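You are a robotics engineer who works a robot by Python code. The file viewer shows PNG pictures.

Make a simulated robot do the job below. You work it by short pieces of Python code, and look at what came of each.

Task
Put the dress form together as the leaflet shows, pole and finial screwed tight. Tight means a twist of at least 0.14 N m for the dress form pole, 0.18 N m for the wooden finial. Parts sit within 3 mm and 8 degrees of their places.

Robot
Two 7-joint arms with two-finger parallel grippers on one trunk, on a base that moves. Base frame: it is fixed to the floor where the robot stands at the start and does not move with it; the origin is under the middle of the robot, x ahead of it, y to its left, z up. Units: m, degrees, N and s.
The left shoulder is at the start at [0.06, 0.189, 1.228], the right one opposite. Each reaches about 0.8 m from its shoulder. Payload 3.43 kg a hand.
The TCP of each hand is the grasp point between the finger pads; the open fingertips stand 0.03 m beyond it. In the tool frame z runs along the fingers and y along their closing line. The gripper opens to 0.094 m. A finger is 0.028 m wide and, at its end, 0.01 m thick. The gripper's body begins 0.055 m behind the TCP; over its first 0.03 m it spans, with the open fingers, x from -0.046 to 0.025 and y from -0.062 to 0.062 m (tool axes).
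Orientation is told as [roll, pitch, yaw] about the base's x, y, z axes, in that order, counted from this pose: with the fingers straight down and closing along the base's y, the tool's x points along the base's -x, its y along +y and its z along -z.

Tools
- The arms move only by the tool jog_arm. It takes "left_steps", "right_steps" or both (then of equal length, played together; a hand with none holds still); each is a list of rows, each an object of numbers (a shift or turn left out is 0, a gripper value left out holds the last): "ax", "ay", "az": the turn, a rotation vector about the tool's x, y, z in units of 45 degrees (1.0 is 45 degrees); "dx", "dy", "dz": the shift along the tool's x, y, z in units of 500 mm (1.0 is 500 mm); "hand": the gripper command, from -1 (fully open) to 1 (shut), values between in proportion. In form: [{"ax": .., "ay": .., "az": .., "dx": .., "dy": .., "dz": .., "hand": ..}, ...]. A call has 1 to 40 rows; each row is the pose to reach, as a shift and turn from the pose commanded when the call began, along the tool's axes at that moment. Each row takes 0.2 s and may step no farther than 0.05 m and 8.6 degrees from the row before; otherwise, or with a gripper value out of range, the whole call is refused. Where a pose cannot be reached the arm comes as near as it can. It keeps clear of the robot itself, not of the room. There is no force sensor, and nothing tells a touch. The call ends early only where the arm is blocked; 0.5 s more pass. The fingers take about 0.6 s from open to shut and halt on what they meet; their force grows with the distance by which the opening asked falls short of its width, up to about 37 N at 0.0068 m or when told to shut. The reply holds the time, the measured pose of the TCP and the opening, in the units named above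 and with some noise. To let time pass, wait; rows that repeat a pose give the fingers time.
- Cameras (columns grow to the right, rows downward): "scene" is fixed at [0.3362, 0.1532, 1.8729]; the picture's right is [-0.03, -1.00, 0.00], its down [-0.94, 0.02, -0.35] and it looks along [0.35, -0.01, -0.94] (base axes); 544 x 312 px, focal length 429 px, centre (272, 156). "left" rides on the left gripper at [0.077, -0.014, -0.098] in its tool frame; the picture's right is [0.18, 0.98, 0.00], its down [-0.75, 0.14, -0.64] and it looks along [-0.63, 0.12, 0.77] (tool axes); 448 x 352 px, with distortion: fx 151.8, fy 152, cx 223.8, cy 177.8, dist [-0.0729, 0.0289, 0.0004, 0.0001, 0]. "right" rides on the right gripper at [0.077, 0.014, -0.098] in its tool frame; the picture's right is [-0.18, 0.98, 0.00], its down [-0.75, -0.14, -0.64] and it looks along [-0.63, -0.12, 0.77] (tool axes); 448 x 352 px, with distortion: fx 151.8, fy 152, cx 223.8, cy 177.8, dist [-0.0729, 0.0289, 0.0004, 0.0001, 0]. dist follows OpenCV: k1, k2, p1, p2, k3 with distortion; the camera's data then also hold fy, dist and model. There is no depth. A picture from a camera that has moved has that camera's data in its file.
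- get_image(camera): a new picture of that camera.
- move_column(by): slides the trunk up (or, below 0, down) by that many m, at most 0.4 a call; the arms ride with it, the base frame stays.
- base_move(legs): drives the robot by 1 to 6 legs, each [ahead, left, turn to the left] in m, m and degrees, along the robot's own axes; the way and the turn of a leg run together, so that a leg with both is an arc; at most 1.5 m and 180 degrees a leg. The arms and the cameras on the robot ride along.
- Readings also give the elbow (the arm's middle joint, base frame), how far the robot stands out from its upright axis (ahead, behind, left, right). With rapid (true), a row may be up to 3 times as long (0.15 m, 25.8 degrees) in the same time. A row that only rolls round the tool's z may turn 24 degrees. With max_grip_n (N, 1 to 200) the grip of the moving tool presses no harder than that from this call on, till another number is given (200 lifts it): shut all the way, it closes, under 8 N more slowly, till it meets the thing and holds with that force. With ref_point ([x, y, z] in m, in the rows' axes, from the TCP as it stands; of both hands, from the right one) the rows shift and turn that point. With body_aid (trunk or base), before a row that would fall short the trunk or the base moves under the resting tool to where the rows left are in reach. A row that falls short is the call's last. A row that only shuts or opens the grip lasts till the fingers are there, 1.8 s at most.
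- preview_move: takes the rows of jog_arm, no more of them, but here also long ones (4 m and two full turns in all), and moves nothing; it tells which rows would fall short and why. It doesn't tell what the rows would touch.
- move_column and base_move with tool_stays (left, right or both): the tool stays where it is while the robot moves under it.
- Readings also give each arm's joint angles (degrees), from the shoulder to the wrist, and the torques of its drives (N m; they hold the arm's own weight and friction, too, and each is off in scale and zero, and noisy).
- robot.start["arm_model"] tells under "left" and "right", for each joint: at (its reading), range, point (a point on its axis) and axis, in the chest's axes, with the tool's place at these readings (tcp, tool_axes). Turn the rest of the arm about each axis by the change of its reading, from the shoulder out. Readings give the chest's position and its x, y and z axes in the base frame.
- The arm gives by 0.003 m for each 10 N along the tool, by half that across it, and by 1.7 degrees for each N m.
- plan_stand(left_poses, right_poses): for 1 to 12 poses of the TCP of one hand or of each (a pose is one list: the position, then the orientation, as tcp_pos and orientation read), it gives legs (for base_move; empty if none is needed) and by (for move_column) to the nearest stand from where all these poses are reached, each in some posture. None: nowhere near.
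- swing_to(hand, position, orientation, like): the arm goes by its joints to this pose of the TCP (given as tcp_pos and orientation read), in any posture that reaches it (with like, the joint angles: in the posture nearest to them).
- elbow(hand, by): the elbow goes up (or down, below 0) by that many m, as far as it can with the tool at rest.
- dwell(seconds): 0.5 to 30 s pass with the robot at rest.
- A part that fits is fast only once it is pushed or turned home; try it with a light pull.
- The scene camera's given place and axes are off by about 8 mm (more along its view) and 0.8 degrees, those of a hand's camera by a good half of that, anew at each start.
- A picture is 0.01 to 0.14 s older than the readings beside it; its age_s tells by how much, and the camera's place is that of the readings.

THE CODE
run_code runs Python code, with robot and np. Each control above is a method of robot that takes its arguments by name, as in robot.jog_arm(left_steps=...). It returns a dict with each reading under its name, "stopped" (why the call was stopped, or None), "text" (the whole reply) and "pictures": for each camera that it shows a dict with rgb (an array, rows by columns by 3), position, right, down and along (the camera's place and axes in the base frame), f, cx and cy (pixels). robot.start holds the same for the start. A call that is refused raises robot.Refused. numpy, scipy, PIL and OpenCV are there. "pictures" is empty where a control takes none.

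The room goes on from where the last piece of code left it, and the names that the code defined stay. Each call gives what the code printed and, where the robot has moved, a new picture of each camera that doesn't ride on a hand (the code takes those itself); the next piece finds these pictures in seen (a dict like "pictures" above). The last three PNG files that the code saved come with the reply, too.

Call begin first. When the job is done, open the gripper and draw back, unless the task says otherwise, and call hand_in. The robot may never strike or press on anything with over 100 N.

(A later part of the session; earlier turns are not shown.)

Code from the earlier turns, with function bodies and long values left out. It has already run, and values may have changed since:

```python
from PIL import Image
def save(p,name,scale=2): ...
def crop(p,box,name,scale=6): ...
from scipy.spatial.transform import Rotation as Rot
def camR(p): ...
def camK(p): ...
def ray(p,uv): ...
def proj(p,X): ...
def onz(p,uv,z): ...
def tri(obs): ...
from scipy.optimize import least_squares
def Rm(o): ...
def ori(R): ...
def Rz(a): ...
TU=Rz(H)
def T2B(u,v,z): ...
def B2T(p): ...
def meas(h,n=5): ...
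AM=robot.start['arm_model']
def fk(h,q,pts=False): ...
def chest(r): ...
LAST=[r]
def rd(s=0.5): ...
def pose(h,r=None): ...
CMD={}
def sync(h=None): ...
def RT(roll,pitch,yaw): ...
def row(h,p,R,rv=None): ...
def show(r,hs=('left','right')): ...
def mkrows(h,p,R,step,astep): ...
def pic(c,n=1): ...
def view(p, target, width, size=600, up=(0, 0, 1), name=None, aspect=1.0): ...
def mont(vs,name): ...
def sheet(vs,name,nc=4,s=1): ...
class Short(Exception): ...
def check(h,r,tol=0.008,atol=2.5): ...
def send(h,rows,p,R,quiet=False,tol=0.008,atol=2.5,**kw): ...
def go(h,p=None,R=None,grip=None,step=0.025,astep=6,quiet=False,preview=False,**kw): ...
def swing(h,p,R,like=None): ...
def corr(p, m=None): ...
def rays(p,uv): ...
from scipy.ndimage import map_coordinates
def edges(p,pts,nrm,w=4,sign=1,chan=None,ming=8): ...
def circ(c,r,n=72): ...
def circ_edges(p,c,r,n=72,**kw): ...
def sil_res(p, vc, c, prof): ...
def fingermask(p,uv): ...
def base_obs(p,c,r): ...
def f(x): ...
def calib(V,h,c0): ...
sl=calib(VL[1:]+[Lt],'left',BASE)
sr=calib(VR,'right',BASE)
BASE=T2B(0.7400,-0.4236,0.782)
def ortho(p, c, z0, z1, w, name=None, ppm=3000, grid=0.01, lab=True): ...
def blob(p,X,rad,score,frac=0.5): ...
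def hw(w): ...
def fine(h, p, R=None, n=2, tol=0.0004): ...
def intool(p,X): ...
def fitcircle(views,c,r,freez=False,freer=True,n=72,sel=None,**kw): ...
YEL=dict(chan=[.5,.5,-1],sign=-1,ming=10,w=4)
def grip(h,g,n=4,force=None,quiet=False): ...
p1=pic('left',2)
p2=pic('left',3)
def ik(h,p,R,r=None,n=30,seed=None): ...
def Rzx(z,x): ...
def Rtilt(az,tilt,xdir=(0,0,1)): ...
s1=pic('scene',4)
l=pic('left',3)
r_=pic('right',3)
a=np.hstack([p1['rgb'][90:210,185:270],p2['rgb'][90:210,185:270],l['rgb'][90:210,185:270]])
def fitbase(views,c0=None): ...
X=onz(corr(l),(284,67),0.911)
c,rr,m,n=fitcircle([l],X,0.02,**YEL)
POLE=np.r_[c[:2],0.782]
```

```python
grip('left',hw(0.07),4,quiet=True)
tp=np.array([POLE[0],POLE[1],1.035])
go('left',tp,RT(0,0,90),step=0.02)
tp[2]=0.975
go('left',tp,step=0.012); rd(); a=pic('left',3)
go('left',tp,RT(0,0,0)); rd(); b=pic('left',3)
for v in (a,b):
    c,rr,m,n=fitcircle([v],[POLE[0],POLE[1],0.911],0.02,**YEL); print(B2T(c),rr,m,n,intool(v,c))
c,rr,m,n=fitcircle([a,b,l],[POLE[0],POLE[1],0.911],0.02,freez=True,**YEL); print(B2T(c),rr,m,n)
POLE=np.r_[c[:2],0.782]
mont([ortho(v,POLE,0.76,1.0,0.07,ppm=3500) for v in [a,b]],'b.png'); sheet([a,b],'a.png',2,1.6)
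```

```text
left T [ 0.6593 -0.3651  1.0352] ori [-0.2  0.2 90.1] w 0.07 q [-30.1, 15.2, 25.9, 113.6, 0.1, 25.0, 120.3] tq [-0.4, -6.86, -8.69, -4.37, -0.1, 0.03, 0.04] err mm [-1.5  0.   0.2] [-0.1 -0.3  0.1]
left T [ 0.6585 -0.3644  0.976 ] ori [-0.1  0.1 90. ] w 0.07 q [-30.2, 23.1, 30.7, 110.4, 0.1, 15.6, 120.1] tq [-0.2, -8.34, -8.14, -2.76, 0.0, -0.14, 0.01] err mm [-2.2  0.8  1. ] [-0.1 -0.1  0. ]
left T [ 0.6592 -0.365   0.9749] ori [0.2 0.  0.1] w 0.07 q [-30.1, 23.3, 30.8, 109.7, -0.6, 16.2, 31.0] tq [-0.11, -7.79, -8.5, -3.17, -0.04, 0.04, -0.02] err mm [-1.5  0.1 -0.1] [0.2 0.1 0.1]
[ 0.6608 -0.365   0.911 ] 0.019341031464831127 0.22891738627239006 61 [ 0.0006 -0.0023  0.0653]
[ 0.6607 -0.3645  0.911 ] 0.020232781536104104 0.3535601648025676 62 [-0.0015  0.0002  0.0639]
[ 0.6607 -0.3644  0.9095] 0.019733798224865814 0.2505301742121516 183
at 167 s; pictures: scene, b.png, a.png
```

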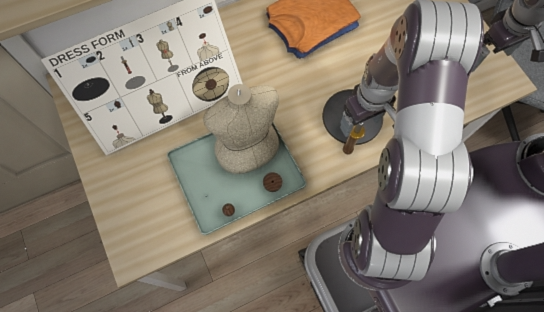

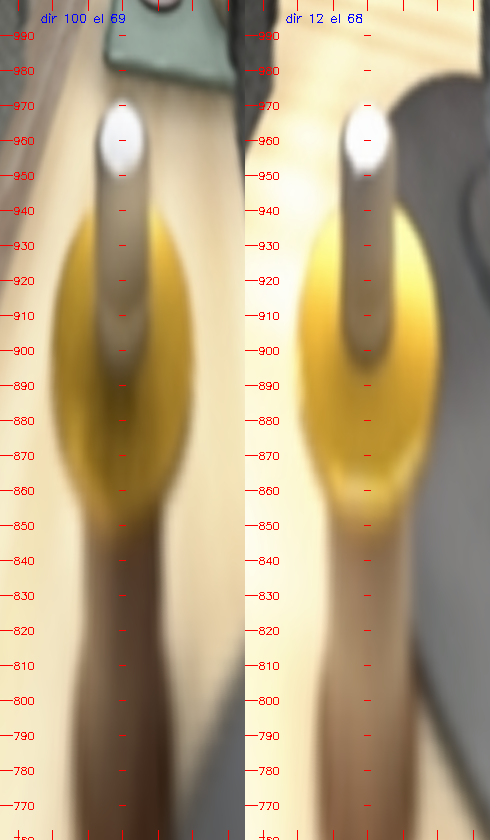

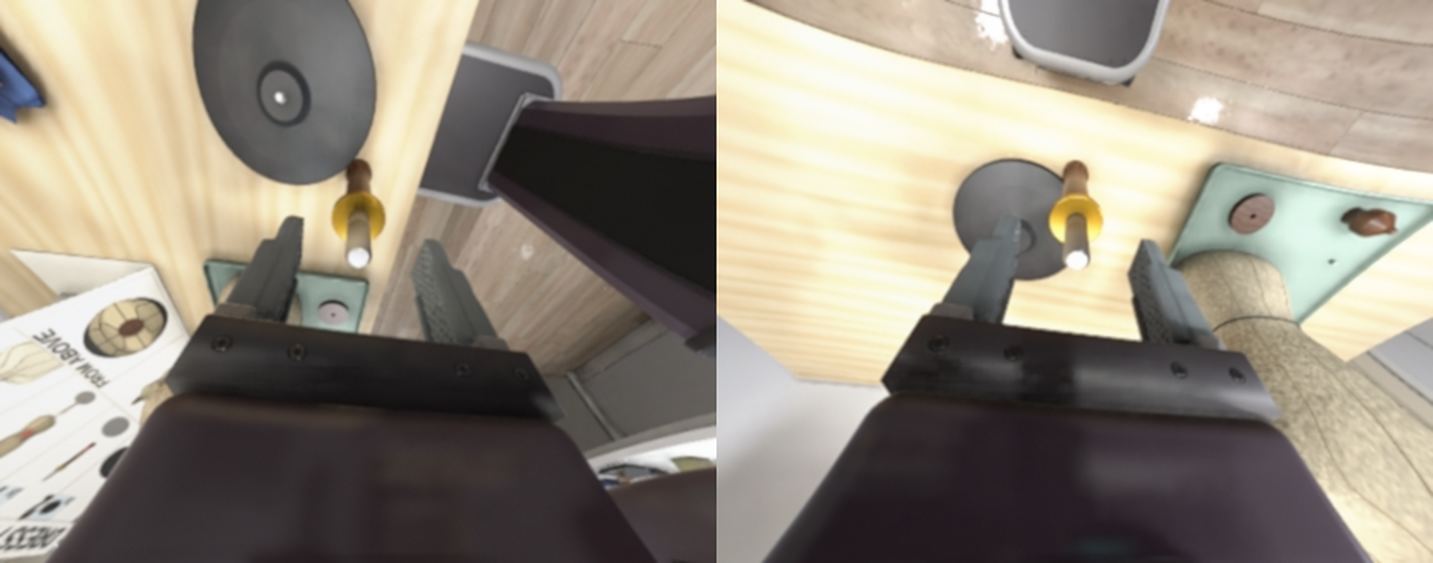

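```python
tp=np.array([POLE[0],POLE[1],0.9445])
go('left',tp+T2B(0.0015,0,0),RT(-0.1,0,0),step=0.008); fine('left',tp,n=1)
a=pic('left',3); c,rr,m,n=fitcircle([a],[POLE[0],POLE[1],0.9095],0.02,**YEL); print(B2T(c),rr,m,n,intool(a,c))
grip('left',hw(0.025),3)
grip('left',1,6,force=12)
grip('left',1,4,force=200)
p1=pic('left',2)
go('left',CMD['left'][0]+T2B(-0.003,0.002,0.006),step=0.003)
ps=[p1]
for i in range(4):
    r=rd(5); print(r['left_grip_width']); ps.append(pic('left',2))
def strip(ps,box,name,s=4):
    a=np.hstack([p['rgb'][box[1]:box[3],box[0]:box[2]] for p in ps]); Image.fromarray(a).resize((int(a.shape[1]*s),int(a.shape[0]*s)),Image.BICUBIC).save(name)
strip(ps,(190,90,265,210),'a.png')
```

```text
left T [ 0.661  -0.3649  0.9441] ori [0.2 0.  0.2] w 0.07 q [-29.9, 28.2, 32.8, 106.8, -0.9, 12.3, 31.2] tq [-0.04, -8.15, -8.04, -2.33, -0.06, -0.05, 0.03] err mm [-1.2 -0.5 -0.4] [0.3 0.1 0.2]
fine left T [ 0.661  -0.3632  0.9452] res mm [0.3 1.3 0.7] ori [0.2 0.  0.2]
[ 0.6608 -0.3643  0.9095] 0.020321330172054914 0.4075750917981096 62 [ 0.0003 -0.0013  0.0357]
left T [ 0.6612 -0.363   0.945 ] ori [-0.1 -0.2  0.2] w 0.0252 q [-29.7, 27.9, 33.0, 107.2, 0.4, 11.6, 29.6] tq [-0.09, -8.33, -8.15, -2.65, -0.06, -0.01, 0.03] err mm [-0.7  0.9  0.1] [ 0.1 -0.2  0.2]
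left T [ 0.6608 -0.3628  0.9449] ori [0.  0.1 0.1] w 0.0158 q [-29.8, 28.0, 32.9, 107.1, 0.0, 12.0, 30.1] tq [0.16, -8.37, -8.39, -2.67, -0.06, -0.01, 0.03] err mm [-1.1  1.1  0. ] [0.1 0.1 0.1]
left T [ 0.6609 -0.3631  0.9445] ori [0.1 0.1 0.1] w 0.0154 q [-29.9, 28.1, 32.8, 106.9, -0.2, 12.3, 30.4] tq [0.13, -8.64, -8.39, -2.44, 0.08, -0.06, 0.01] err mm [-1.   0.9 -0.4] [0.1 0.2 0.1]
left T [ 0.6568 -0.3612  0.9508] ori [0.1 0.1 0.1] w 0.0154 q [-29.7, 26.5, 32.9, 108.4, -0.1, 12.3, 30.3] tq [0.32, -7.93, -8.52, -2.87, 0.05, 0.08, -0.03] err mm [-2.1  0.8 -0.1] [0.1 0.2 0.1]
0.0154
0.0154
0.0154
0.0154
at 195 s; pictures: scene, a.png
```

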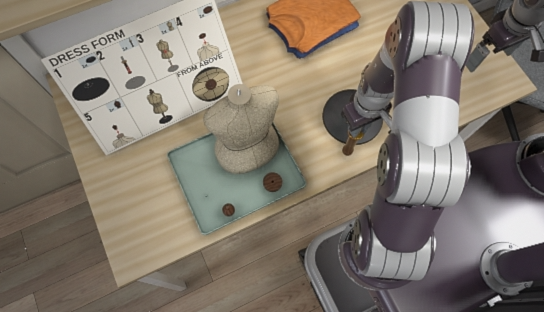

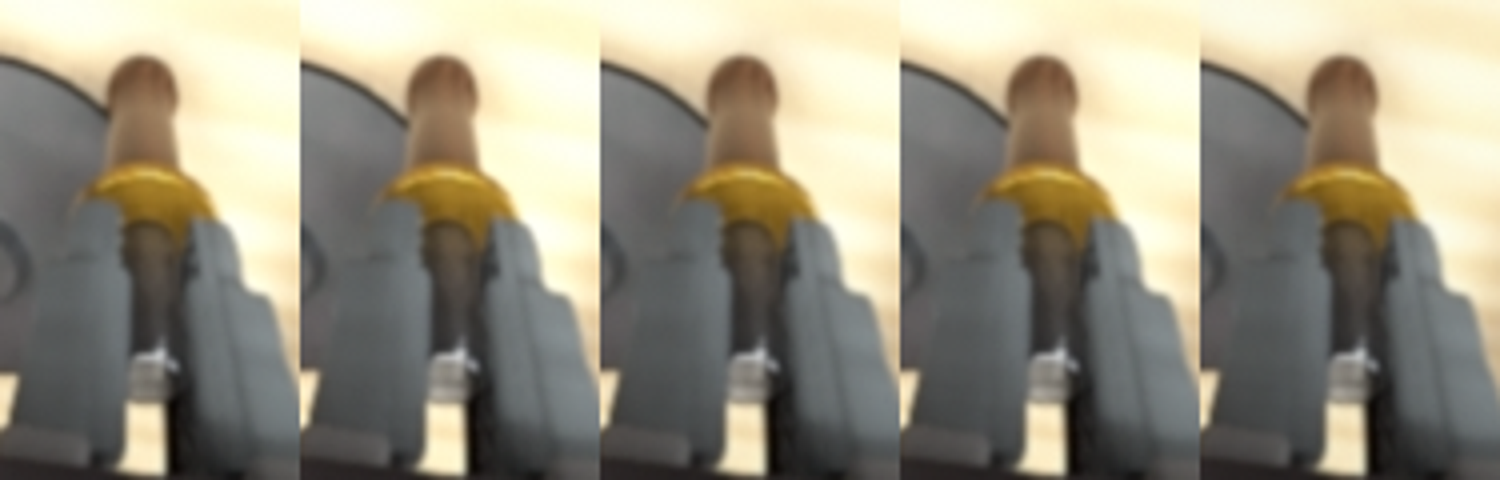

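```python
AZ=80; RH=Rtilt(AZ,47,(0,0,-1))
def tipT(dist,z,az=AZ,c=None): 
    c=BASE if c is None else c
    return np.r_[c[:2],0]+T2B(-dist*np.cos(np.radians(az)),-dist*np.sin(np.radians(az)),z)
for d,z in [(0.24,0.97),(0.10,0.85),(0.05,0.805)]:
    print([np.round(q) for q in ik('right',tipT(d,z)-0.03*RH[:,2],RH,n=12)])
```

```text
[array([  40.,   38.,   30.,   93., -133.,  -59.,   20.])]
[array([  19.,   47.,   50.,   77.,   75.,   48., -172.]), array([  19.,   57.,   30.,   92., -100.,  -47.,    1.])]
[array([  10.,   53.,   56.,   65.,   84.,   47., -172.]), array([ 10.,  66.,  30.,  86., -89., -47.,  -2.]), array([ 10.,  52.,  58.,  63., -97., -47.,   9.]), array([ 10.,  84.,  -7., 108.,  95.,  47., 172.])]
at 195 s; pictures: none, as the robot has not moved
```

```python
swing('right',tipT(0.25,0.97)-0.03*RH[:,2],RH,[40,38,30,93,-133,-59,20])
go('right',tipT(0.12,0.86)-0.03*RH[:,2],RH,preview=True)
go('right',tipT(0.12,0.86)-0.03*RH[:,2],RH,step=0.02); rd(); show(LAST[0])
a=pic('right',3); save(a,'right.png'); 
```

```text
right T [ 0.6919 -0.6912  0.99  ] ori [  0.4 -47.   79.8] w 0.0941 q [41.9, 39.9, 26.1, 94.5, -133.9, -59.1, 19.3] tq [-0.12, -12.35, -6.81, -2.43, 0.24, -0.96, -0.03] err mm [0. 0. 0.] [0. 0. 0.]
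every row is in reach
right T [ 0.7167 -0.5639  0.882 ] ori [ -0.  -47.1  80.3] w 0.0941 q [22.8, 51.6, 36.5, 88.3, -106.3, -47.9, 4.6] tq [0.33, -12.52, -5.71, -1.13, 0.09, -0.95, -0.05] err mm [ 1.4 -0.5  1.5] [0.1 0.  0.3]
left T [ 0.657  -0.361   0.9505] ori [0.1 0.2 0.1] w 0.0154 q [-29.8, 27.9, 30.4, 110.0, -0.2, 11.8, 30.3] tq [-0.03, -8.34, -8.37, -2.61, 0.01, -0.02, -0.01] err mm [-1.9  0.9 -0.4] [0.1 0.3 0.1]
right T [ 0.7166 -0.5644  0.8823] ori [ -0.1 -47.   80. ] w 0.0941 q [22.8, 51.5, 36.6, 88.3, -106.2, -47.8, 4.5] tq [-0.01, -12.4, -5.97, -1.3, 0.02, -1.03, -0.05] err mm [ 1.3 -1.   1.8] [ 0.  -0.1 -0.1]
at 201 s; pictures: scene, right.png
```

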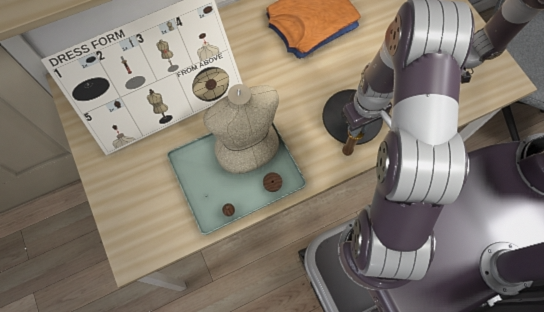

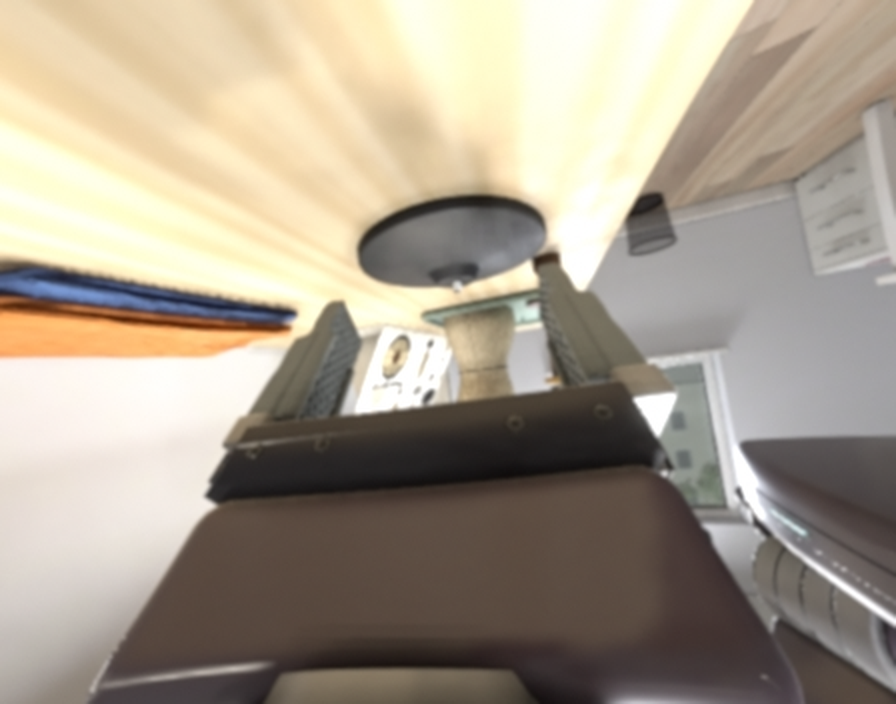

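```python
go('right',tipT(0.055,0.825)-0.03*RH[:,2],RH,step=0.012)
go('left',np.r_[CMD['left'][0][:2],0.998],step=0.01)
go('left',np.r_[BASE[:2],0.998],step=0.01); rd(); show(LAST[0])
a=pic('right',4); b=pic('left',4); fitbase([a,b])
sheet([a,b],'a.png',2,1.8)
mont([ortho(a,BASE,0.78,0.90,0.10,ppm=5000),ortho(b,BASE,0.78,0.90,0.10,ppm=5000)],'b.png')
```

```text
right T [ 0.7291 -0.4981  0.8462] ori [ -0.  -46.9  80.1] w 0.0941 q [11.4, 55.2, 41.7, 81.2, -93.3, -47.0, 2.4] tq [-0.1, -12.07, -5.49, -1.62, 0.06, -1.04, -0.08] err mm [2.5 1.2 0.7] [-0.1 -0.   0.1]
left T [ 0.6566 -0.3609  0.9978] ori [0.1 0.1 0.1] w 0.0154 q [-29.8, 21.2, 26.2, 114.0, -0.1, 18.7, 30.3] tq [0.39, -7.98, -8.73, -3.53, 0.07, 0.03, -0.05] err mm [-2.3  1.  -0.2] [0.1 0.2 0.1]
left T [ 0.7401 -0.4238  0.9988] ori [ 0.1 -0.1  0.3] w 0.0154 q [-31.6, 35.5, 18.5, 93.1, -0.2, 32.7, 32.2] tq [0.18, -10.55, -9.93, -4.68, 0.01, -0.07, -0.01] err mm [ 0.1 -0.2  0.8] [ 0.2 -0.   0.3]
left T [ 0.74   -0.4236  0.9988] ori [ 0.  -0.1  0.3] w 0.0154 q [-31.6, 35.4, 18.5, 93.2, -0.2, 32.7, 32.2] tq [0.12, -10.18, -10.23, -4.84, -0.01, -0.02, 0.0] err mm [-0.   0.   0.8] [ 0.1 -0.1  0.3]
right T [ 0.7285 -0.4991  0.8455] ori [ -0.  -46.9  80.1] w 0.0941 q [11.4, 55.1, 41.7, 81.3, -93.3, -47.0, 2.3] tq [-0.09, -12.21, -5.76, -1.41, 0.01, -1.02, -0.04] err mm [1.8 0.2 0. ] [-0.1 -0.   0.1]
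base right [ 0.7348 -0.43    0.782 ] 45 0.18
base left [ 0.7412 -0.4243  0.782 ] 42 0.05
at 208 s; pictures: scene, a.png, b.png
```

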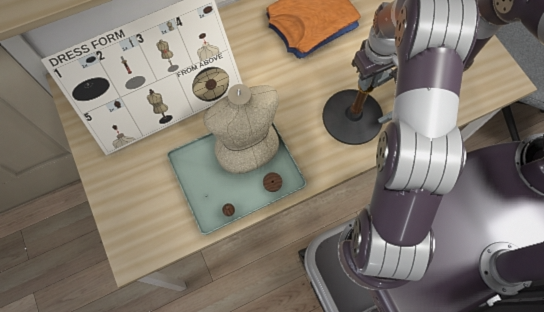

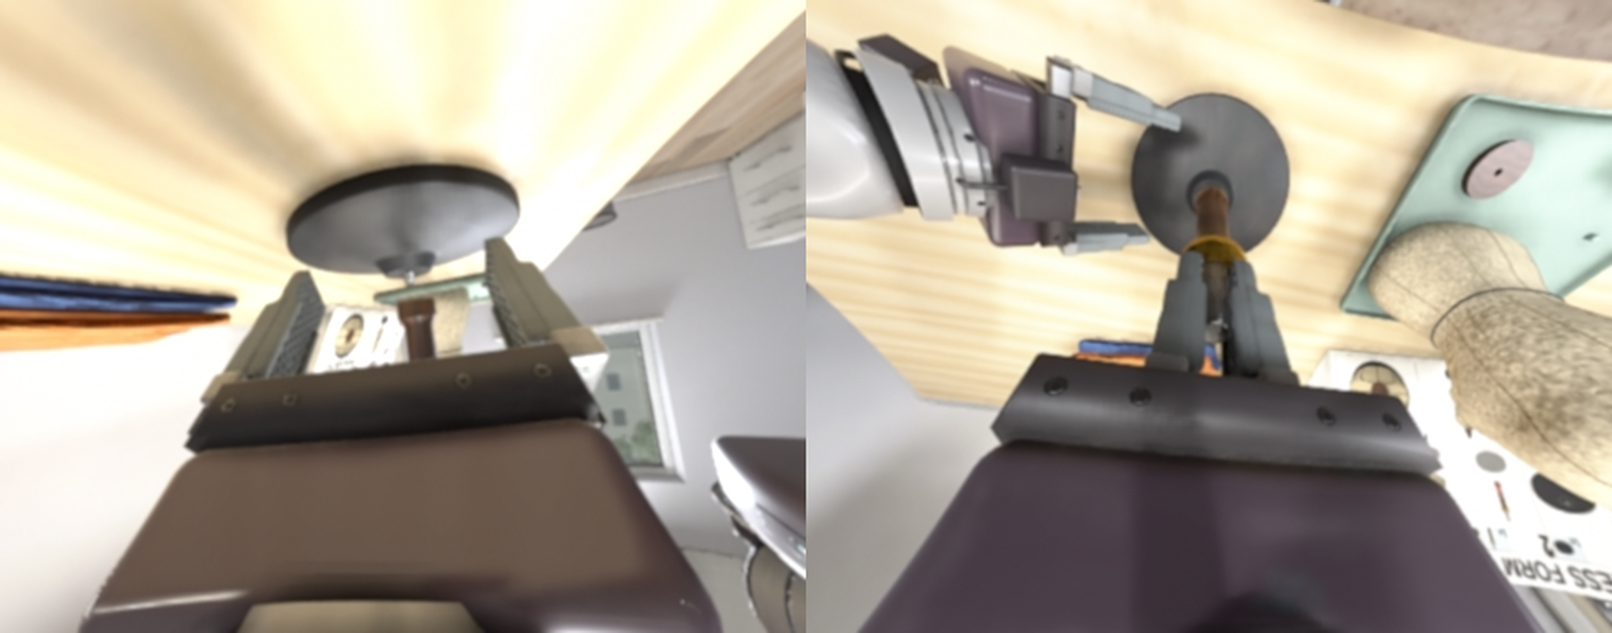

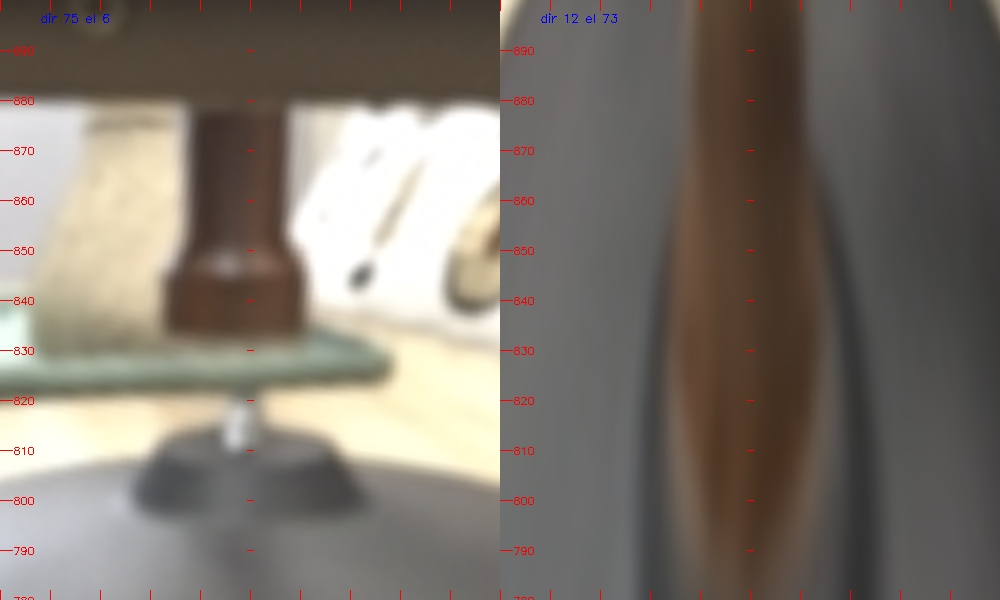

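```python
def lat(p,c,z0,z1,r,w=0.004,x0=0,chan=None):
    q=corr(p); o=np.array(q['position']); d=np.array(c[:2])-o[:2]; d/=np.linalg.norm(d); rt=np.array([d[1],-d[0],0])
    xs=np.arange(-r-w-.006,r+w+.006,.0001)+x0; zs=np.linspace(z0,z1,12)
    X=np.array([c[0],c[1],0])+xs[None,:,None]*rt+zs[:,None,None]*np.array([0,0,1.])
    uv=proj(q,X.reshape(-1,3)).reshape(len(zs),len(xs),2)
    im=np.stack([map_coordinates(q['rgb'][...,k].astype(float),[uv[...,1],uv[...,0]],order=3) for k in range(3)],-1).mean(0)
    if chan is not None: im=(im@np.array(chan,float))[:,None]
    g=np.linalg.norm(np.gradient(im,axis=0),axis=1); e=[]
    for sg in (-1,1):
        m=np.abs(xs-x0-sg*r)<w; k=np.argmax(g*m); m2=np.abs(xs-xs[k])<0.003
        ww=np.clip(g-0.5*g[k],0,None)*m2; e.append(ww@xs/ww.sum())
    return (e[0]+e[1])/2,(e[1]-e[0])/2,rt
def pole_meas(n=3,zf=None):
    a=pic('right',n); b=pic('left',n); zf=pose('left')[0][2]-0.166
    f1=lat(a,BASE,zf+.003,zf+.011,0.014); s1=lat(a,BASE,zf+.025,zf+.04,0.011); b1=lat(a,BASE,0.803,0.807,0.021)
    f2=lat(b,BASE,zf+.0,zf+.012,0.014,chan=[1,0,-1]); s2=lat(b,BASE,zf+.045,zf+.07,0.011,chan=[1,0,-1])
    bl=fitbase([b])[0]; b2=(bl-BASE)@f2[2]; b3=lat(b,BASE,0.797,0.803,0.0245,w=.003)
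    print(' R foot %.1f (%.1f) shaft %.1f boss %.1f (%.1f) | L foot %.1f (%.1f) shaft %.1f base %.1f boss %.1f (%.1f)'%tuple(np.array([f1[0],f1[1],s1[0],b1[0],b1[1],f2[0],f2[1],s2[0],b2,b3[0],b3[1]])*1000), 'dirs',B2T(f1[2])[:2],B2T(f2[2])[:2])
    A=np.array([B2T(f1[2])[:2],B2T(f2[2])[:2]]); y=np.array([f1[0]-b1[0],f2[0]-b2])
    off=np.linalg.lstsq(A,y,rcond=0.2)[0]; print(' offset T mm',off*1000,'tcp',B2T(pose('left')[0]),np.round(ori(TU.T@pose('left')[1]),1))
    return off,a,b
off,a,b=pole_meas()
for ya in (65,130,0):
    go('left',None,RT(0,0,ya),astep=7,quiet=True); rd(); print(ya,LAST[0]['left_grip_width']); pole_meas()
```

```text
base left [ 0.7412 -0.4243  0.782 ] 42 0.05
 R foot -3.1 (14.4) shaft -2.6 boss -0.9 (21.3) | L foot -0.5 (15.6) shaft -0.8 base 0.9 boss 1.6 (24.2) dirs [ 0.9673 -0.2538] [ 0.2018 -0.9794]
 offset T mm [-1.9734  1.0327] tcp [ 0.74   -0.4236  0.9988] [ 0.  -0.1  0.3]
65 0.0154
base left [ 0.7401 -0.4241  0.782 ] 38 0.13
 R foot -2.3 (14.4) shaft -1.9 boss -0.8 (21.3) | L foot -1.5 (15.2) shaft -1.6 base 0.2 boss 0.5 (24.6) dirs [ 0.9673 -0.2537] [ 0.9694 -0.2456]
 offset T mm [-1.5377  0.3964] tcp [ 0.7383 -0.4231  0.9982] [ 0.  -0.1 65.1]
130 0.0154
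base left [ 0.7399 -0.4241  0.782 ] 45 0.07
 R foot -2.0 (14.4) shaft -1.3 boss -0.9 (21.2) | L foot -0.9 (15.1) shaft -1.2 base -0.4 boss -0.7 (24.8) dirs [ 0.9672 -0.2541] [0.6291 0.7773]
 offset T mm [-1.1242  0.3226] tcp [ 0.7382 -0.4228  0.9984] [  0.    0.  130.1]
0 0.0154
base left [ 0.7398 -0.4223  0.782 ] 40 0.03
 R foot -3.9 (14.4) shaft -3.3 boss -0.9 (21.3) | L foot -3.6 (15.6) shaft -3.8 base -1.3 boss -0.7 (24.2) dirs [ 0.9671 -0.2542] [ 0.1684 -0.9857]
 offset T mm [-2.6201  1.8927] tcp [ 0.7392 -0.4209  0.9979] [-0.  -0.2  0. ]
at 218 s; pictures: scene
```

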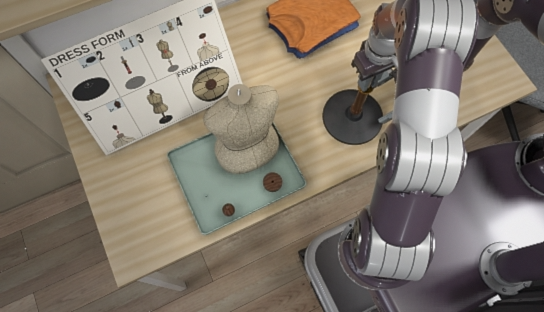

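```python
def jac(h,r):
    q=np.array(r[h+'_joint angles'],float); c,C=chest(r); p0,R0=fk(h,q); J=np.zeros((6,7))
    for i in range(7):
        dq=q.copy(); dq[i]+=0.01; p,R=fk(h,dq)
        J[:3,i]=C@(p-p0)/np.radians(.01); J[3:,i]=C@Rot.from_matrix(R@R0.T).as_rotvec()/np.radians(.01)
    return J
def tq(h,n=2):
    return np.mean([rd()[h+'_joint torques'] for i in range(n)],0)
SIG=np.array([.4,.4,.4,.3,.08,.08,.03])
def force(h,t0,t=None,off=None):
    # force of the surroundings on the tool (table axes), from the change of the drive torques
    t=np.array(LAST[0][h+'_joint torques']) if t is None else t
    J=jac(h,LAST[0]); Jv=J[:3]
    if off is not None: Jv=Jv+np.cross(J[3:].T,pose(h)[1]@np.array(off)).T
    F=np.linalg.lstsq(Jv.T/SIG[:,None],-(t-t0)/SIG,rcond=None)[0]
    return np.round(B2T(F),1)
grip('right',hw(0.06),4,quiet=True)
go('right',tipT(0.045,0.815)-0.03*RH[:,2],RH,step=0.004)
t0=tq('right',3)
for z in np.arange(0.813,0.790,-0.002):
    go('right',tipT(0.045,z)-0.03*RH[:,2],RH,quiet=True); t=tq('right',1)
    F=force('right',t0,t,off=[0.012,0,0.03]); print(round(z,4),np.round(B2T(pose('right')[0]-CMD['right'][0])*1000,1),F)
    if F[2]>12: break
a=pic('right',3); b=pic('left',3); sheet([a,b],'a.png',2,1.8); fitbase([b]); t0R=t0
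```

```text
right T [ 0.7304 -0.4901  0.8355] ori [  0.2 -47.   80. ] w 0.06 q [9.7, 57.1, 41.8, 79.5, -91.5, -47.0, 2.2] tq [0.12, -12.82, -5.28, -1.13, 0.06, -0.96, -0.08] err mm [ 2.  -0.5  0. ] [-0.   0.1  0.1]
0.813 [ 2.  -0.6  1.2] [-0.1  0.1 -0.2]
0.811 [ 0.6 -0.2  0.7] [ 0.   0.1 -0.2]
0.809 [ 1.2 -0.2  0.6] [-0.1 -0.1  0.1]
0.807 [ 1.2 -1.9  0.1] [-0.2 -0.1  0.1]
0.805 [ 1.4  0.2 -0.1] [-0.   0.1 -0.1]
0.803 [ 2.1 -1.7  2.3] [-0.3  0.4  4.1]
0.801 [ 2.1 -1.7  4.3] [-1.7 -0.7  9.7]
0.799 [ 2.1 -1.9  6.2] [-2.5 -0.2 16.2]
base left [ 0.7405 -0.4234  0.782 ] 43 0.06
at 230 s; pictures: scene, a.png
```

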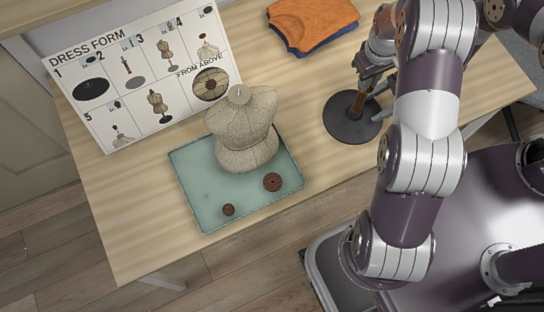

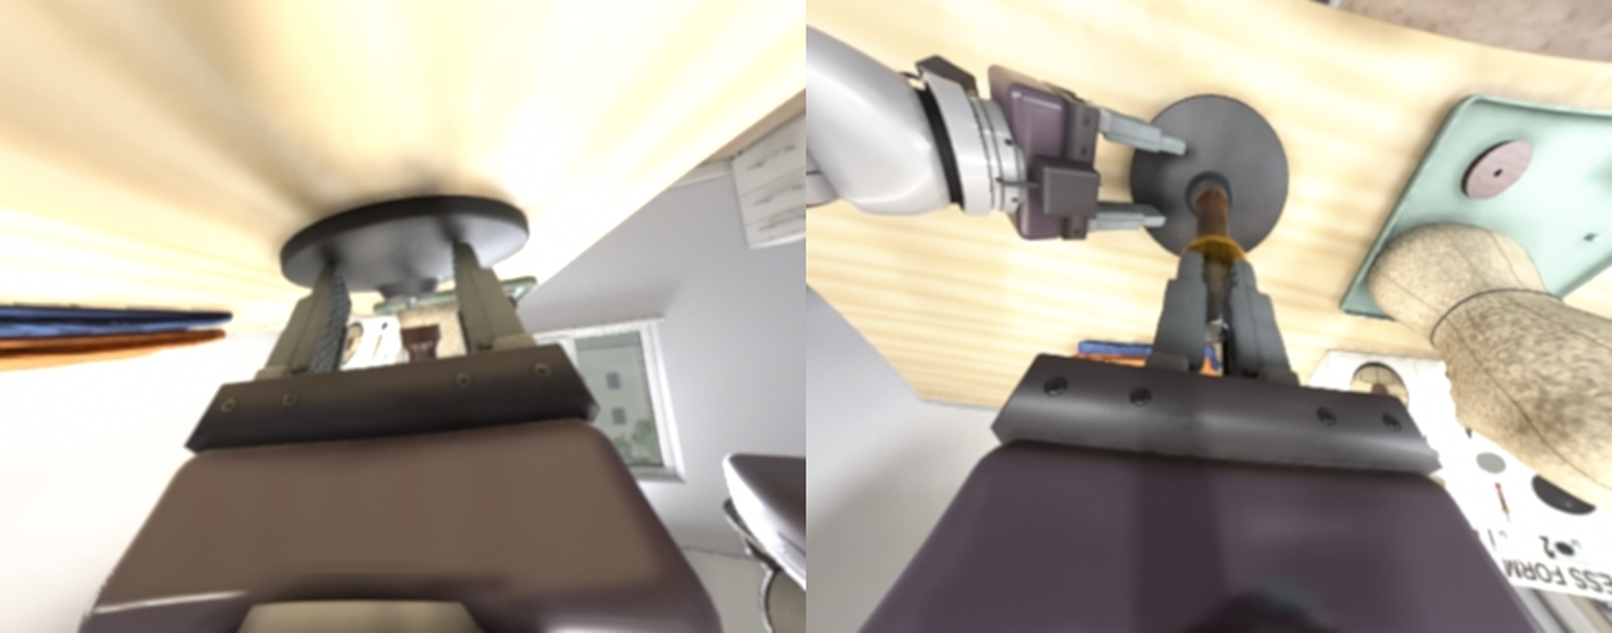

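```python
go('left',None,RT(0,0,130),astep=7,quiet=True)
go('left',np.r_[CMD['left'][0][:2],0.991],step=0.003); rd()
for it in range(4):
    off,a,b=pole_meas()
    if np.linalg.norm(off)<0.0004: break
    go('left',CMD['left'][0]-T2B(off[0],off[1],0)*0.85,quiet=True); rd(1)
mont([ortho(a,BASE,0.78,0.90,0.10,ppm=5000),ortho(b,BASE,0.78,0.90,0.10,ppm=5000)],'b.png')
```

```text
left T [ 0.7384 -0.4229  0.9911] ori [  0.1  -0.3 129.9] w 0.0154 q [-31.4, 35.1, 22.0, 90.2, 0.1, 32.8, 161.7] tq [-0.04, -10.09, -10.71, -5.18, -0.02, 0.04, -0.02] err mm [-1.6  0.7  0.1] [ 0.   0.3 -0.1]
base left [ 0.7391 -0.4223  0.782 ] 42 0.06
 R foot -2.0 (14.5) shaft -1.4 boss 0.5 (21.7) | L foot -0.0 (14.1) shaft -0.4 base 0.5 boss 0.3 (24.7) dirs [ 0.9672 -0.2539] [0.6171 0.7869]
 offset T mm [-2.293   1.1201] tcp [ 0.7383 -0.4229  0.9912] [  0.1  -0.3 129.9]
base left [ 0.7404 -0.4234  0.782 ] 42 0.05
 R foot -0.3 (14.5) shaft 0.6 boss 0.5 (21.7) | L foot -0.2 (15.3) shaft -0.3 base 0.4 boss 0.5 (24.8) dirs [ 0.9672 -0.2539] [0.6166 0.7873]
 offset T mm [-0.8758 -0.1389] tcp [ 0.7399 -0.4238  0.9916] [  0.1  -0.3 129.9]
base left [ 0.7405 -0.4229  0.782 ] 42 0.07
 R foot 0.6 (14.5) shaft 1.4 boss 0.4 (21.7) | L foot 1.0 (15.2) shaft 0.8 base 0.9 boss 0.8 (24.8) dirs [ 0.9672 -0.2539] [0.6039 0.7971]
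 offset T mm [0.1487 0.1069] tcp [ 0.7404 -0.4228  0.9919] [  0.1  -0.3 129.9]
at 239 s; pictures: scene, b.png
```

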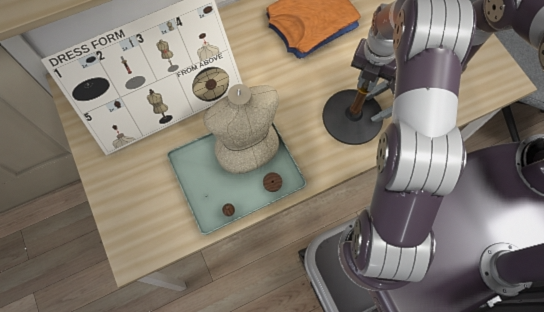

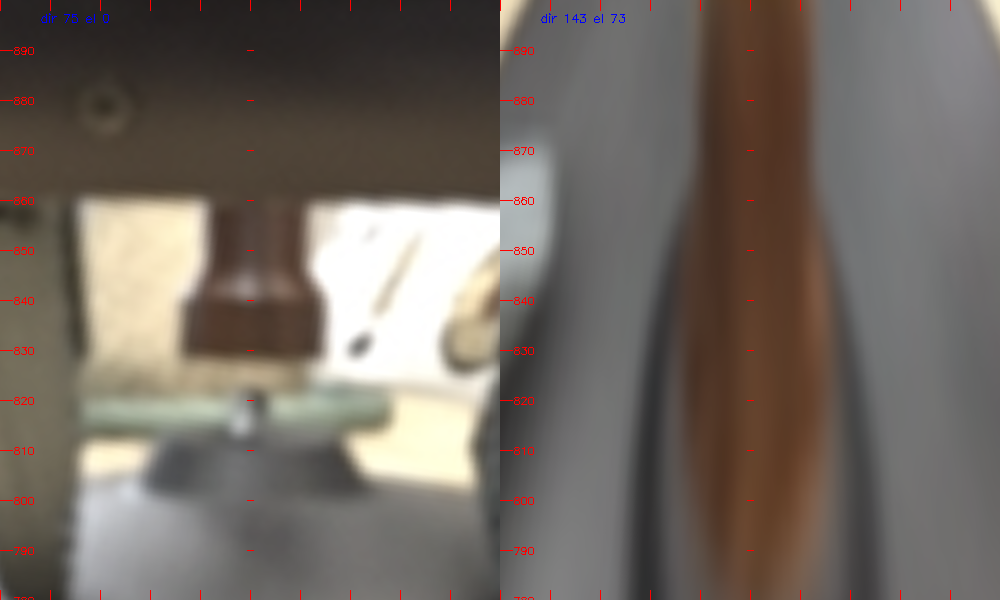

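```python
t0=tq('left',3); t0L=t0
z=CMD['left'][0][2]
for i in range(20):
    z-=0.001
    go('left',np.r_[CMD['left'][0][:2],z],quiet=True); t=tq('left',1)
    F=force('left',t0,t,off=[0,0,0.163]); print(round(z,4),B2T(pose('left')[0]),F,t[6])
    if F[2]>4 or np.abs(F[:2]).max()>4: break
off,a,b=pole_meas()
mont([ortho(a,BASE,0.78,0.90,0.10,ppm=5000),ortho(b,BASE,0.78,0.90,0.10,ppm=5000)],'b.png')
```

```text
0.99 [ 0.7406 -0.425   0.9906] [-0.1 -0.   0.2] -0.01
0.989 [ 0.7413 -0.4232  0.9903] [-0.1 -0.  -0.2] 0.0
0.988 [ 0.7407 -0.4246  0.9884] [-0.  -0.  -0.2] 0.02
0.987 [ 0.7417 -0.4242  0.9866] [ 0.  -0.  -0.1] 0.0
0.986 [ 0.7404 -0.4232  0.9869] [ 0.  0. -0.] -0.02
0.985 [ 0.741  -0.4235  0.9865] [-0.1 -0.1  0. ] 0.01
0.984 [ 0.7424 -0.4238  0.9843] [-1.8 -0.3  0.3] 0.03
0.983 [ 0.7406 -0.4249  0.9834] [-1.8  0.  -0.5] 0.02
0.982 [ 0.7426 -0.4234  0.9828] [-2.1 -0.1  0.1] 0.03
0.981 [ 0.7411 -0.4235  0.9818] [-3.6  0.2  2.1] 0.02
0.98 [ 0.7411 -0.4235  0.9818] [-3.7  0.   1.7] 0.0
0.979 [ 0.7412 -0.4235  0.9818] [-3.9  0.4  3.9] -0.01
0.978 [ 0.7412 -0.4236  0.9818] [-4.3  0.7  6.3] 0.04
base left [ 0.7415 -0.422   0.782 ] 41 0.09
 R foot 0.3 (14.4) shaft 1.0 boss 0.6 (21.7) | L foot 2.7 (15.2) shaft 2.5 base 2.2 boss 2.4 (24.8) dirs [ 0.9672 -0.2539] [0.5918 0.8061]
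 offset T mm [-0.1427  0.7196] tcp [ 0.7412 -0.4236  0.9818] [  0.   0. 130.]
at 253 s; pictures: scene, b.png
```

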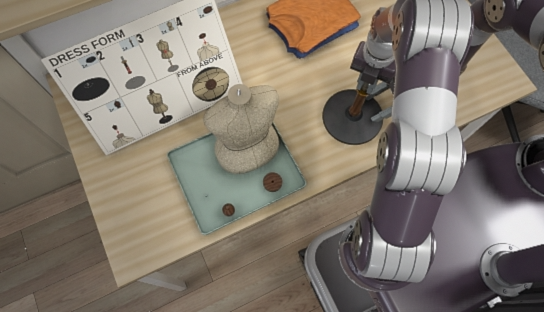

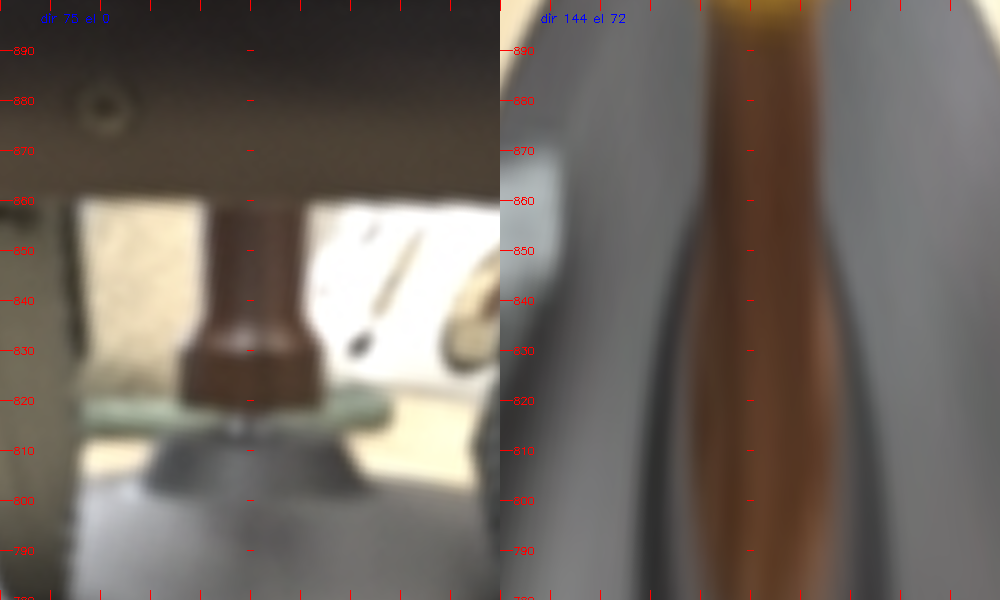

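```python
def yaw_of(h): return ori(TU.T@CMD[h][1])[2]
LOG=[]
def screw(h,t0,total,dstep=30,fz=4,off=(0,0,0.1),tstop=0.12,astep=6,kl=0.00018,kz=0.00025):
    done=0
    F=force(h,t0,off=off)
    while done<total-1e-6:
        d=min(dstep,total-done)
        dp=T2B(np.clip(F[0]*kl,-.001,.001),np.clip(F[1]*kl,-.001,.001),np.clip((F[2]-fz)*kz,-.0012,.002))
        r=go(h,CMD[h][0]+dp,Rz(-d)@CMD[h][1],astep=astep,quiet=True); done+=d
        t=np.array(r[h+'_joint torques']); F=force(h,t0,t,off=off)
        print('turn %4.0f q7 %6.1f'%(done,r[h+'_joint angles'][6]),B2T(pose(h)[0]),'cmdz %.4f'%CMD[h][0][2],np.round(ori(TU.T@pose(h)[1]),1),'F',F,'t7 %.2f'%t[6],'w',r[h+'_grip_width'],'R',r['right_joint torques'][0],r['right_joint torques'][4:])
        LOG.append((h,done,r))
        if abs(t[6])>tstop: print('torque'); break
    return done
go('left',CMD['left'][0]+T2B(-0.001,0,0.0005),quiet=True)
grip('left',1,3,force=15); print(force('left',t0L,off=[0,0,.163]))
screw('left',t0L,150,dstep=25,off=[0,0,0.12])
a=pic('right',3); ortho(a,BASE,0.79,0.87,0.08,'b.png',ppm=6000);
```

```text
left T [ 0.7411 -0.4235  0.9818] ori [  0.    0.1 130. ] w 0.0157 q [-31.3, 36.5, 22.3, 89.3, 0.1, 31.8, 161.4] tq [0.92, -9.03, -9.02, -4.88, -0.27, -0.89, 0.01] err mm [-0.6  1.   3.3] [-0.  -0.1  0. ]
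[-2.6 -0.1  6.5]
turn   25 q7  136.9 [ 0.7412 -0.4235  0.9817] cmdz 0.9791 [ -0.    0.1 105.4] F [-0.4  1.   3.8] t7 0.00 w 0.0157 R -0.45 [0.11, 1.34, -0.13]
turn   50 q7  111.7 [ 0.7415 -0.4235  0.9816] cmdz 0.9791 [ 0.   0.1 80.2] F [-0.3  0.6  4. ] t7 -0.01 w 0.0157 R -0.4 [0.13, 1.35, -0.14]
turn   75 q7   86.1 [ 0.7416 -0.4233  0.9815] cmdz 0.9791 [-0.2  0.1 55. ] F [-1.  -0.7  4.7] t7 -0.03 w 0.0157 R 0.18 [0.17, 1.55, -0.18]
turn  100 q7   61.6 [ 0.7416 -0.4237  0.9814] cmdz 0.9792 [-0.1  0.  29.9] F [ 0.9 -0.2  3.2] t7 0.00 w 0.0157 R -0.06 [0.2, 1.58, -0.12]
turn  125 q7   36.5 [ 0.7411 -0.4237  0.9825] cmdz 0.9790 [-0.1  0.   5. ] F [ 0.7 -0.7  3.6] t7 -0.03 w 0.0157 R -0.03 [0.18, 1.63, -0.1]
turn  150 q7   11.6 [ 0.7411 -0.4239  0.9824] cmdz 0.9789 [ -0.   -0.3 -20. ] F [ 1.3 -0.4  2.6] t7 -0.03 w 0.0157 R -0.06 [0.33, 1.67, -0.14]
at 262 s; pictures: scene, b.png
```

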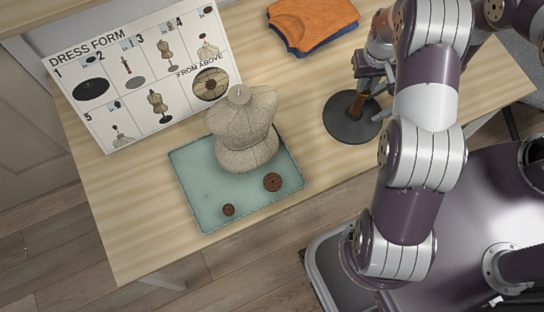

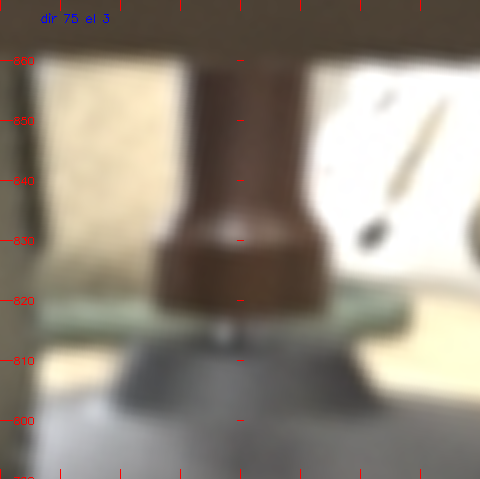

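```python
def zedge(p,c,zlo,zhi,xs,chan=(0,1,0),sign=-1):
    q=corr(p); o=np.array(q['position']); d=np.array(c[:2])-o[:2]; d/=np.linalg.norm(d); rt=np.array([d[1],-d[0],0])
    zs=np.arange(zlo-.004,zhi+.004,.0001); xs=np.array(xs)
    X=np.array([c[0],c[1],0])+xs[None,:,None]*rt+zs[:,None,None]*np.array([0,0,1.])
    uv=proj(q,X.reshape(-1,3)).reshape(len(zs),len(xs),2)
    g=map_coordinates(q['rgb'].astype(float)@np.array(chan,float),[uv[...,1],uv[...,0]],order=3).mean(1)
    g=np.gradient(g)*sign; m=(zs>=zlo)&(zs<=zhi); k=np.argmax(g*m); ww=np.clip(g-.5*g[k],0,None)*(abs(zs-zs[k])<.003)
    return ww@zs/ww.sum()
XS=np.r_[np.linspace(-.011,-.005,7),np.linspace(.005,.011,7)]
print(zedge(a,BASE,0.811,0.824,XS))
screw('left',t0L,175,dstep=25,fz=4.5,off=[0,0,0.12])
a=pic('right',3); ortho(a,BASE,0.79,0.87,0.08,'b.png',ppm=6000); print(zedge(a,BASE,0.811,0.824,XS))
```

```text
0.8175998593087568
turn   25 q7  -13.4 [ 0.741  -0.424   0.9823] cmdz 0.9785 [  0.   -0.4 -44.7] F [ 1.  -2.1  4.7] t7 -0.01 w 0.0157 R 0.2 [0.11, 1.72, -0.12]
turn   50 q7  -38.4 [ 0.7409 -0.4241  0.9822] cmdz 0.9785 [  0.1  -0.4 -69.7] F [ 0.8 -1.9  4.5] t7 -0.05 w 0.0157 R 0.16 [0.15, 1.72, -0.1]
turn   75 q7  -63.3 [ 0.7409 -0.4242  0.9806] cmdz 0.9785 [ -0.   -0.2 -94.7] F [-1.3 -0.9  4.5] t7 -0.02 w 0.0157 R -0.22 [-0.01, 1.45, -0.08]
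turn  100 q7  -88.4 [ 0.7407 -0.4241  0.9804] cmdz 0.9785 [   0.1    0.1 -119.9] F [-1.2 -0.3  4.7] t7 -0.05 w 0.0157 R -0.28 [0.01, 1.44, -0.12]
turn  125 q7 -113.4 [ 0.7405 -0.4241  0.9803] cmdz 0.9786 [   0.    0. -145.] F [-1.4 -0.7  4.2] t7 -0.03 w 0.0157 R -0.2 [-0.13, 1.46, -0.1]
turn  150 q7 -138.1 [ 0.7408 -0.4242  0.9807] cmdz 0.9785 [   0.    0. -170.] F [0.2 0.7 4.9] t7 -0.03 w 0.0157 R -0.24 [0.1, 1.42, -0.13]
turn  175 q7 -162.9 [ 0.7409 -0.424   0.9806] cmdz 0.9786 [ -0.1   0.1 165.4] F [-0.7  1.   4.7] t7 -0.04 w 0.0157 R -0.32 [0.04, 1.32, -0.14]
0.816701265874768
at 271 s; pictures: scene, b.png
```

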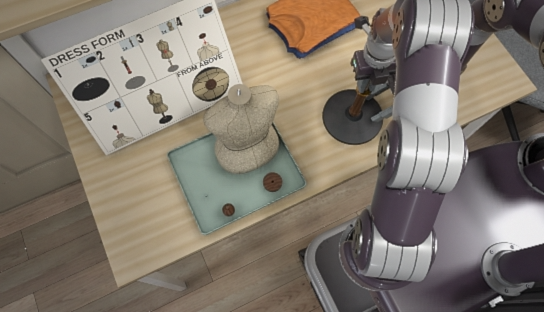

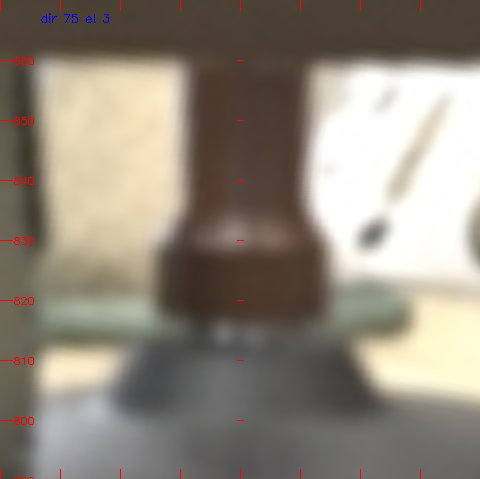

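```python
for i in range(5):
    go('left',CMD['left'][0]+[0,0,0.0012],quiet=True); t=tq('left',1)
    F=force('left',t0L,t,off=[0,0,0.12]); print(round(CMD['left'][0][2],4),B2T(pose('left')[0]),F,zedge(pic('right',2),BASE,0.811,0.824,XS))
    if F[2]<-3: break
```

```text
0.9798 [ 0.7407 -0.4239  0.9806] [0.7 0.6 2.7] 0.8167470973343935
0.981 [ 0.7407 -0.4239  0.9806] [ 1.2  0.2 -2.9] 0.8168087717839821
0.9822 [ 0.7407 -0.4239  0.9806] [ 0.9  0.2 -5.7] 0.8168492384270579
at 274 s; pictures: scene
```

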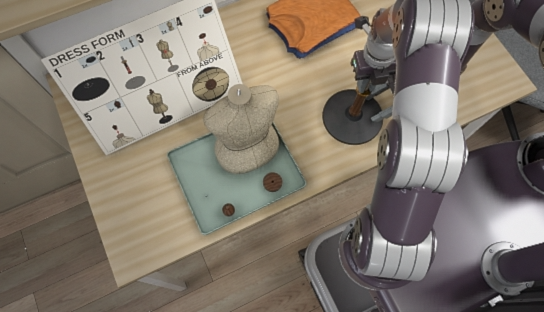

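```python
def roll(h,ang,per=18,**kw):
    p,R=CMD[h]; n=int(np.ceil(abs(ang)/per))
    rv=R.T@np.array([0,0,ang])
    rows=[row(h,p,None,rv*(i+1)/n) for i in range(n)]
    for x in rows: x['ax']=0.;x['ay']=0.
    return send(h,rows,p,R@Rot.from_rotvec([0,0,rv[2]],degrees=True).as_matrix(),True,**kw)
def rewind(h,wopen,f,q7=162):
    grip(h,hw(wopen),4,quiet=True)
    roll(h,q7-LAST[0][h+'_joint angles'][6]); rd()
    t0=tq(h,2)
    grip(h,1,7,force=f)
    return t0
go('left',CMD['left'][0]+[0,0,-0.0017],quiet=True)
t0L=rewind('left',0.036,15)
print(zedge(pic('right',2),BASE,0.811,0.824,XS),force('left',t0L,off=[0,0,.12]))
screw('left',t0L,325,dstep=25,fz=3,off=[0,0,0.12])
a=pic('right',3); ortho(a,BASE,0.79,0.87,0.08,'b.png',ppm=6000); print(zedge(a,BASE,0.811,0.824,XS))
```

```text
left T [ 0.7405 -0.4242  0.9798] ori [ -0.2   0.2 129.9] w 0.0155 q [-31.5, 35.7, 25.9, 86.8, -0.1, 31.3, 161.7] tq [-0.9, -9.17, -8.72, -3.53, 0.23, 0.26, -0.01] err mm [-0.6  1.2 -0.7] [ 0.1 -0.3  0.1]
0.8167529678806031 [1.7 0.8 1.9]
turn   25 q7  136.6 [ 0.7404 -0.4243  0.9797] cmdz 0.9802 [ -0.1   0.  105. ] F [1.6 0.5 1.6] t7 -0.03 w 0.0155 R -0.14 [0.12, 1.49, -0.11]
turn   50 q7  111.4 [ 0.7404 -0.4241  0.9796] cmdz 0.9799 [-0.1  0.1 80.1] F [ 0.3 -1.2  1.7] t7 0.03 w 0.0155 R -0.25 [0.06, 1.59, -0.07]
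turn   75 q7   86.5 [ 0.7403 -0.4243  0.9795] cmdz 0.9795 [ 0.   0.1 55. ] F [0.9 0.4 1.2] t7 -0.03 w 0.0155 R -0.23 [0.16, 1.5, -0.13]
turn  100 q7   61.0 [ 0.7406 -0.4241  0.9794] cmdz 0.9791 [ 0.   0.2 29.8] F [-2.8 -1.4  2.4] t7 0.06 w 0.0155 R -0.37 [0.06, 1.44, -0.06]
turn  125 q7   36.6 [ 0.7404 -0.4242  0.9793] cmdz 0.9789 [-0.1  0.   5. ] F [-0.7  0.8  1. ] t7 0.00 w 0.0155 R -0.32 [0.12, 1.43, -0.14]
turn  150 q7   11.4 [ 0.74   -0.4246  0.9801] cmdz 0.9784 [  0.    0.1 -20.2] F [-0.6  1.4  1.7] t7 -0.03 w 0.0155 R -0.55 [0.04, 1.36, -0.1]
turn  175 q7  -13.2 [ 0.7398 -0.4245  0.9801] cmdz 0.9781 [  0.   0. -45.] F [0.9 0.7 1.6] t7 -0.03 w 0.0155 R -0.18 [0.12, 1.5, -0.1]
turn  200 q7  -38.6 [ 0.7398 -0.4244  0.98  ] cmdz 0.9778 [  0.    0.2 -70.4] F [0.8 0.6 3.9] t7 -0.03 w 0.0155 R -0.26 [0.11, 1.46, -0.1]
turn  225 q7  -63.5 [ 0.7399 -0.4245  0.9799] cmdz 0.9780 [  0.    0.  -95.3] F [0.9 0.8 3.8] t7 -0.05 w 0.0155 R -0.35 [0.1, 1.43, -0.1]
turn  250 q7  -88.7 [ 0.7401 -0.4242  0.9798] cmdz 0.9782 [   0.1    0.  -120.2] F [-0.3 -1.4  3.8] t7 -0.02 w 0.0155 R 0.05 [0.05, 1.56, -0.1]
turn  275 q7 -113.4 [ 0.74   -0.4245  0.9797] cmdz 0.9784 [   0.     0.1 -145.3] F [1.4 0.5 1.5] t7 -0.02 w 0.0155 R -0.19 [0.15, 1.46, -0.11]
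turn  300 q7 -138.4 [ 0.7401 -0.4245  0.9796] cmdz 0.9780 [   0.     0.1 -170.2] F [1.2 0.4 1.8] t7 -0.05 w 0.0155 R -0.32 [0.17, 1.5, -0.14]
turn  325 q7 -163.6 [ 0.7405 -0.4236  0.9797] cmdz 0.9777 [  0.    0.  164.9] F [-0.3 -2.2  2. ] t7 -0.03 w 0.0155 R -0.16 [0.07, 1.65, -0.09]
0.81483817638546
at 301 s; pictures: scene, b.png
```

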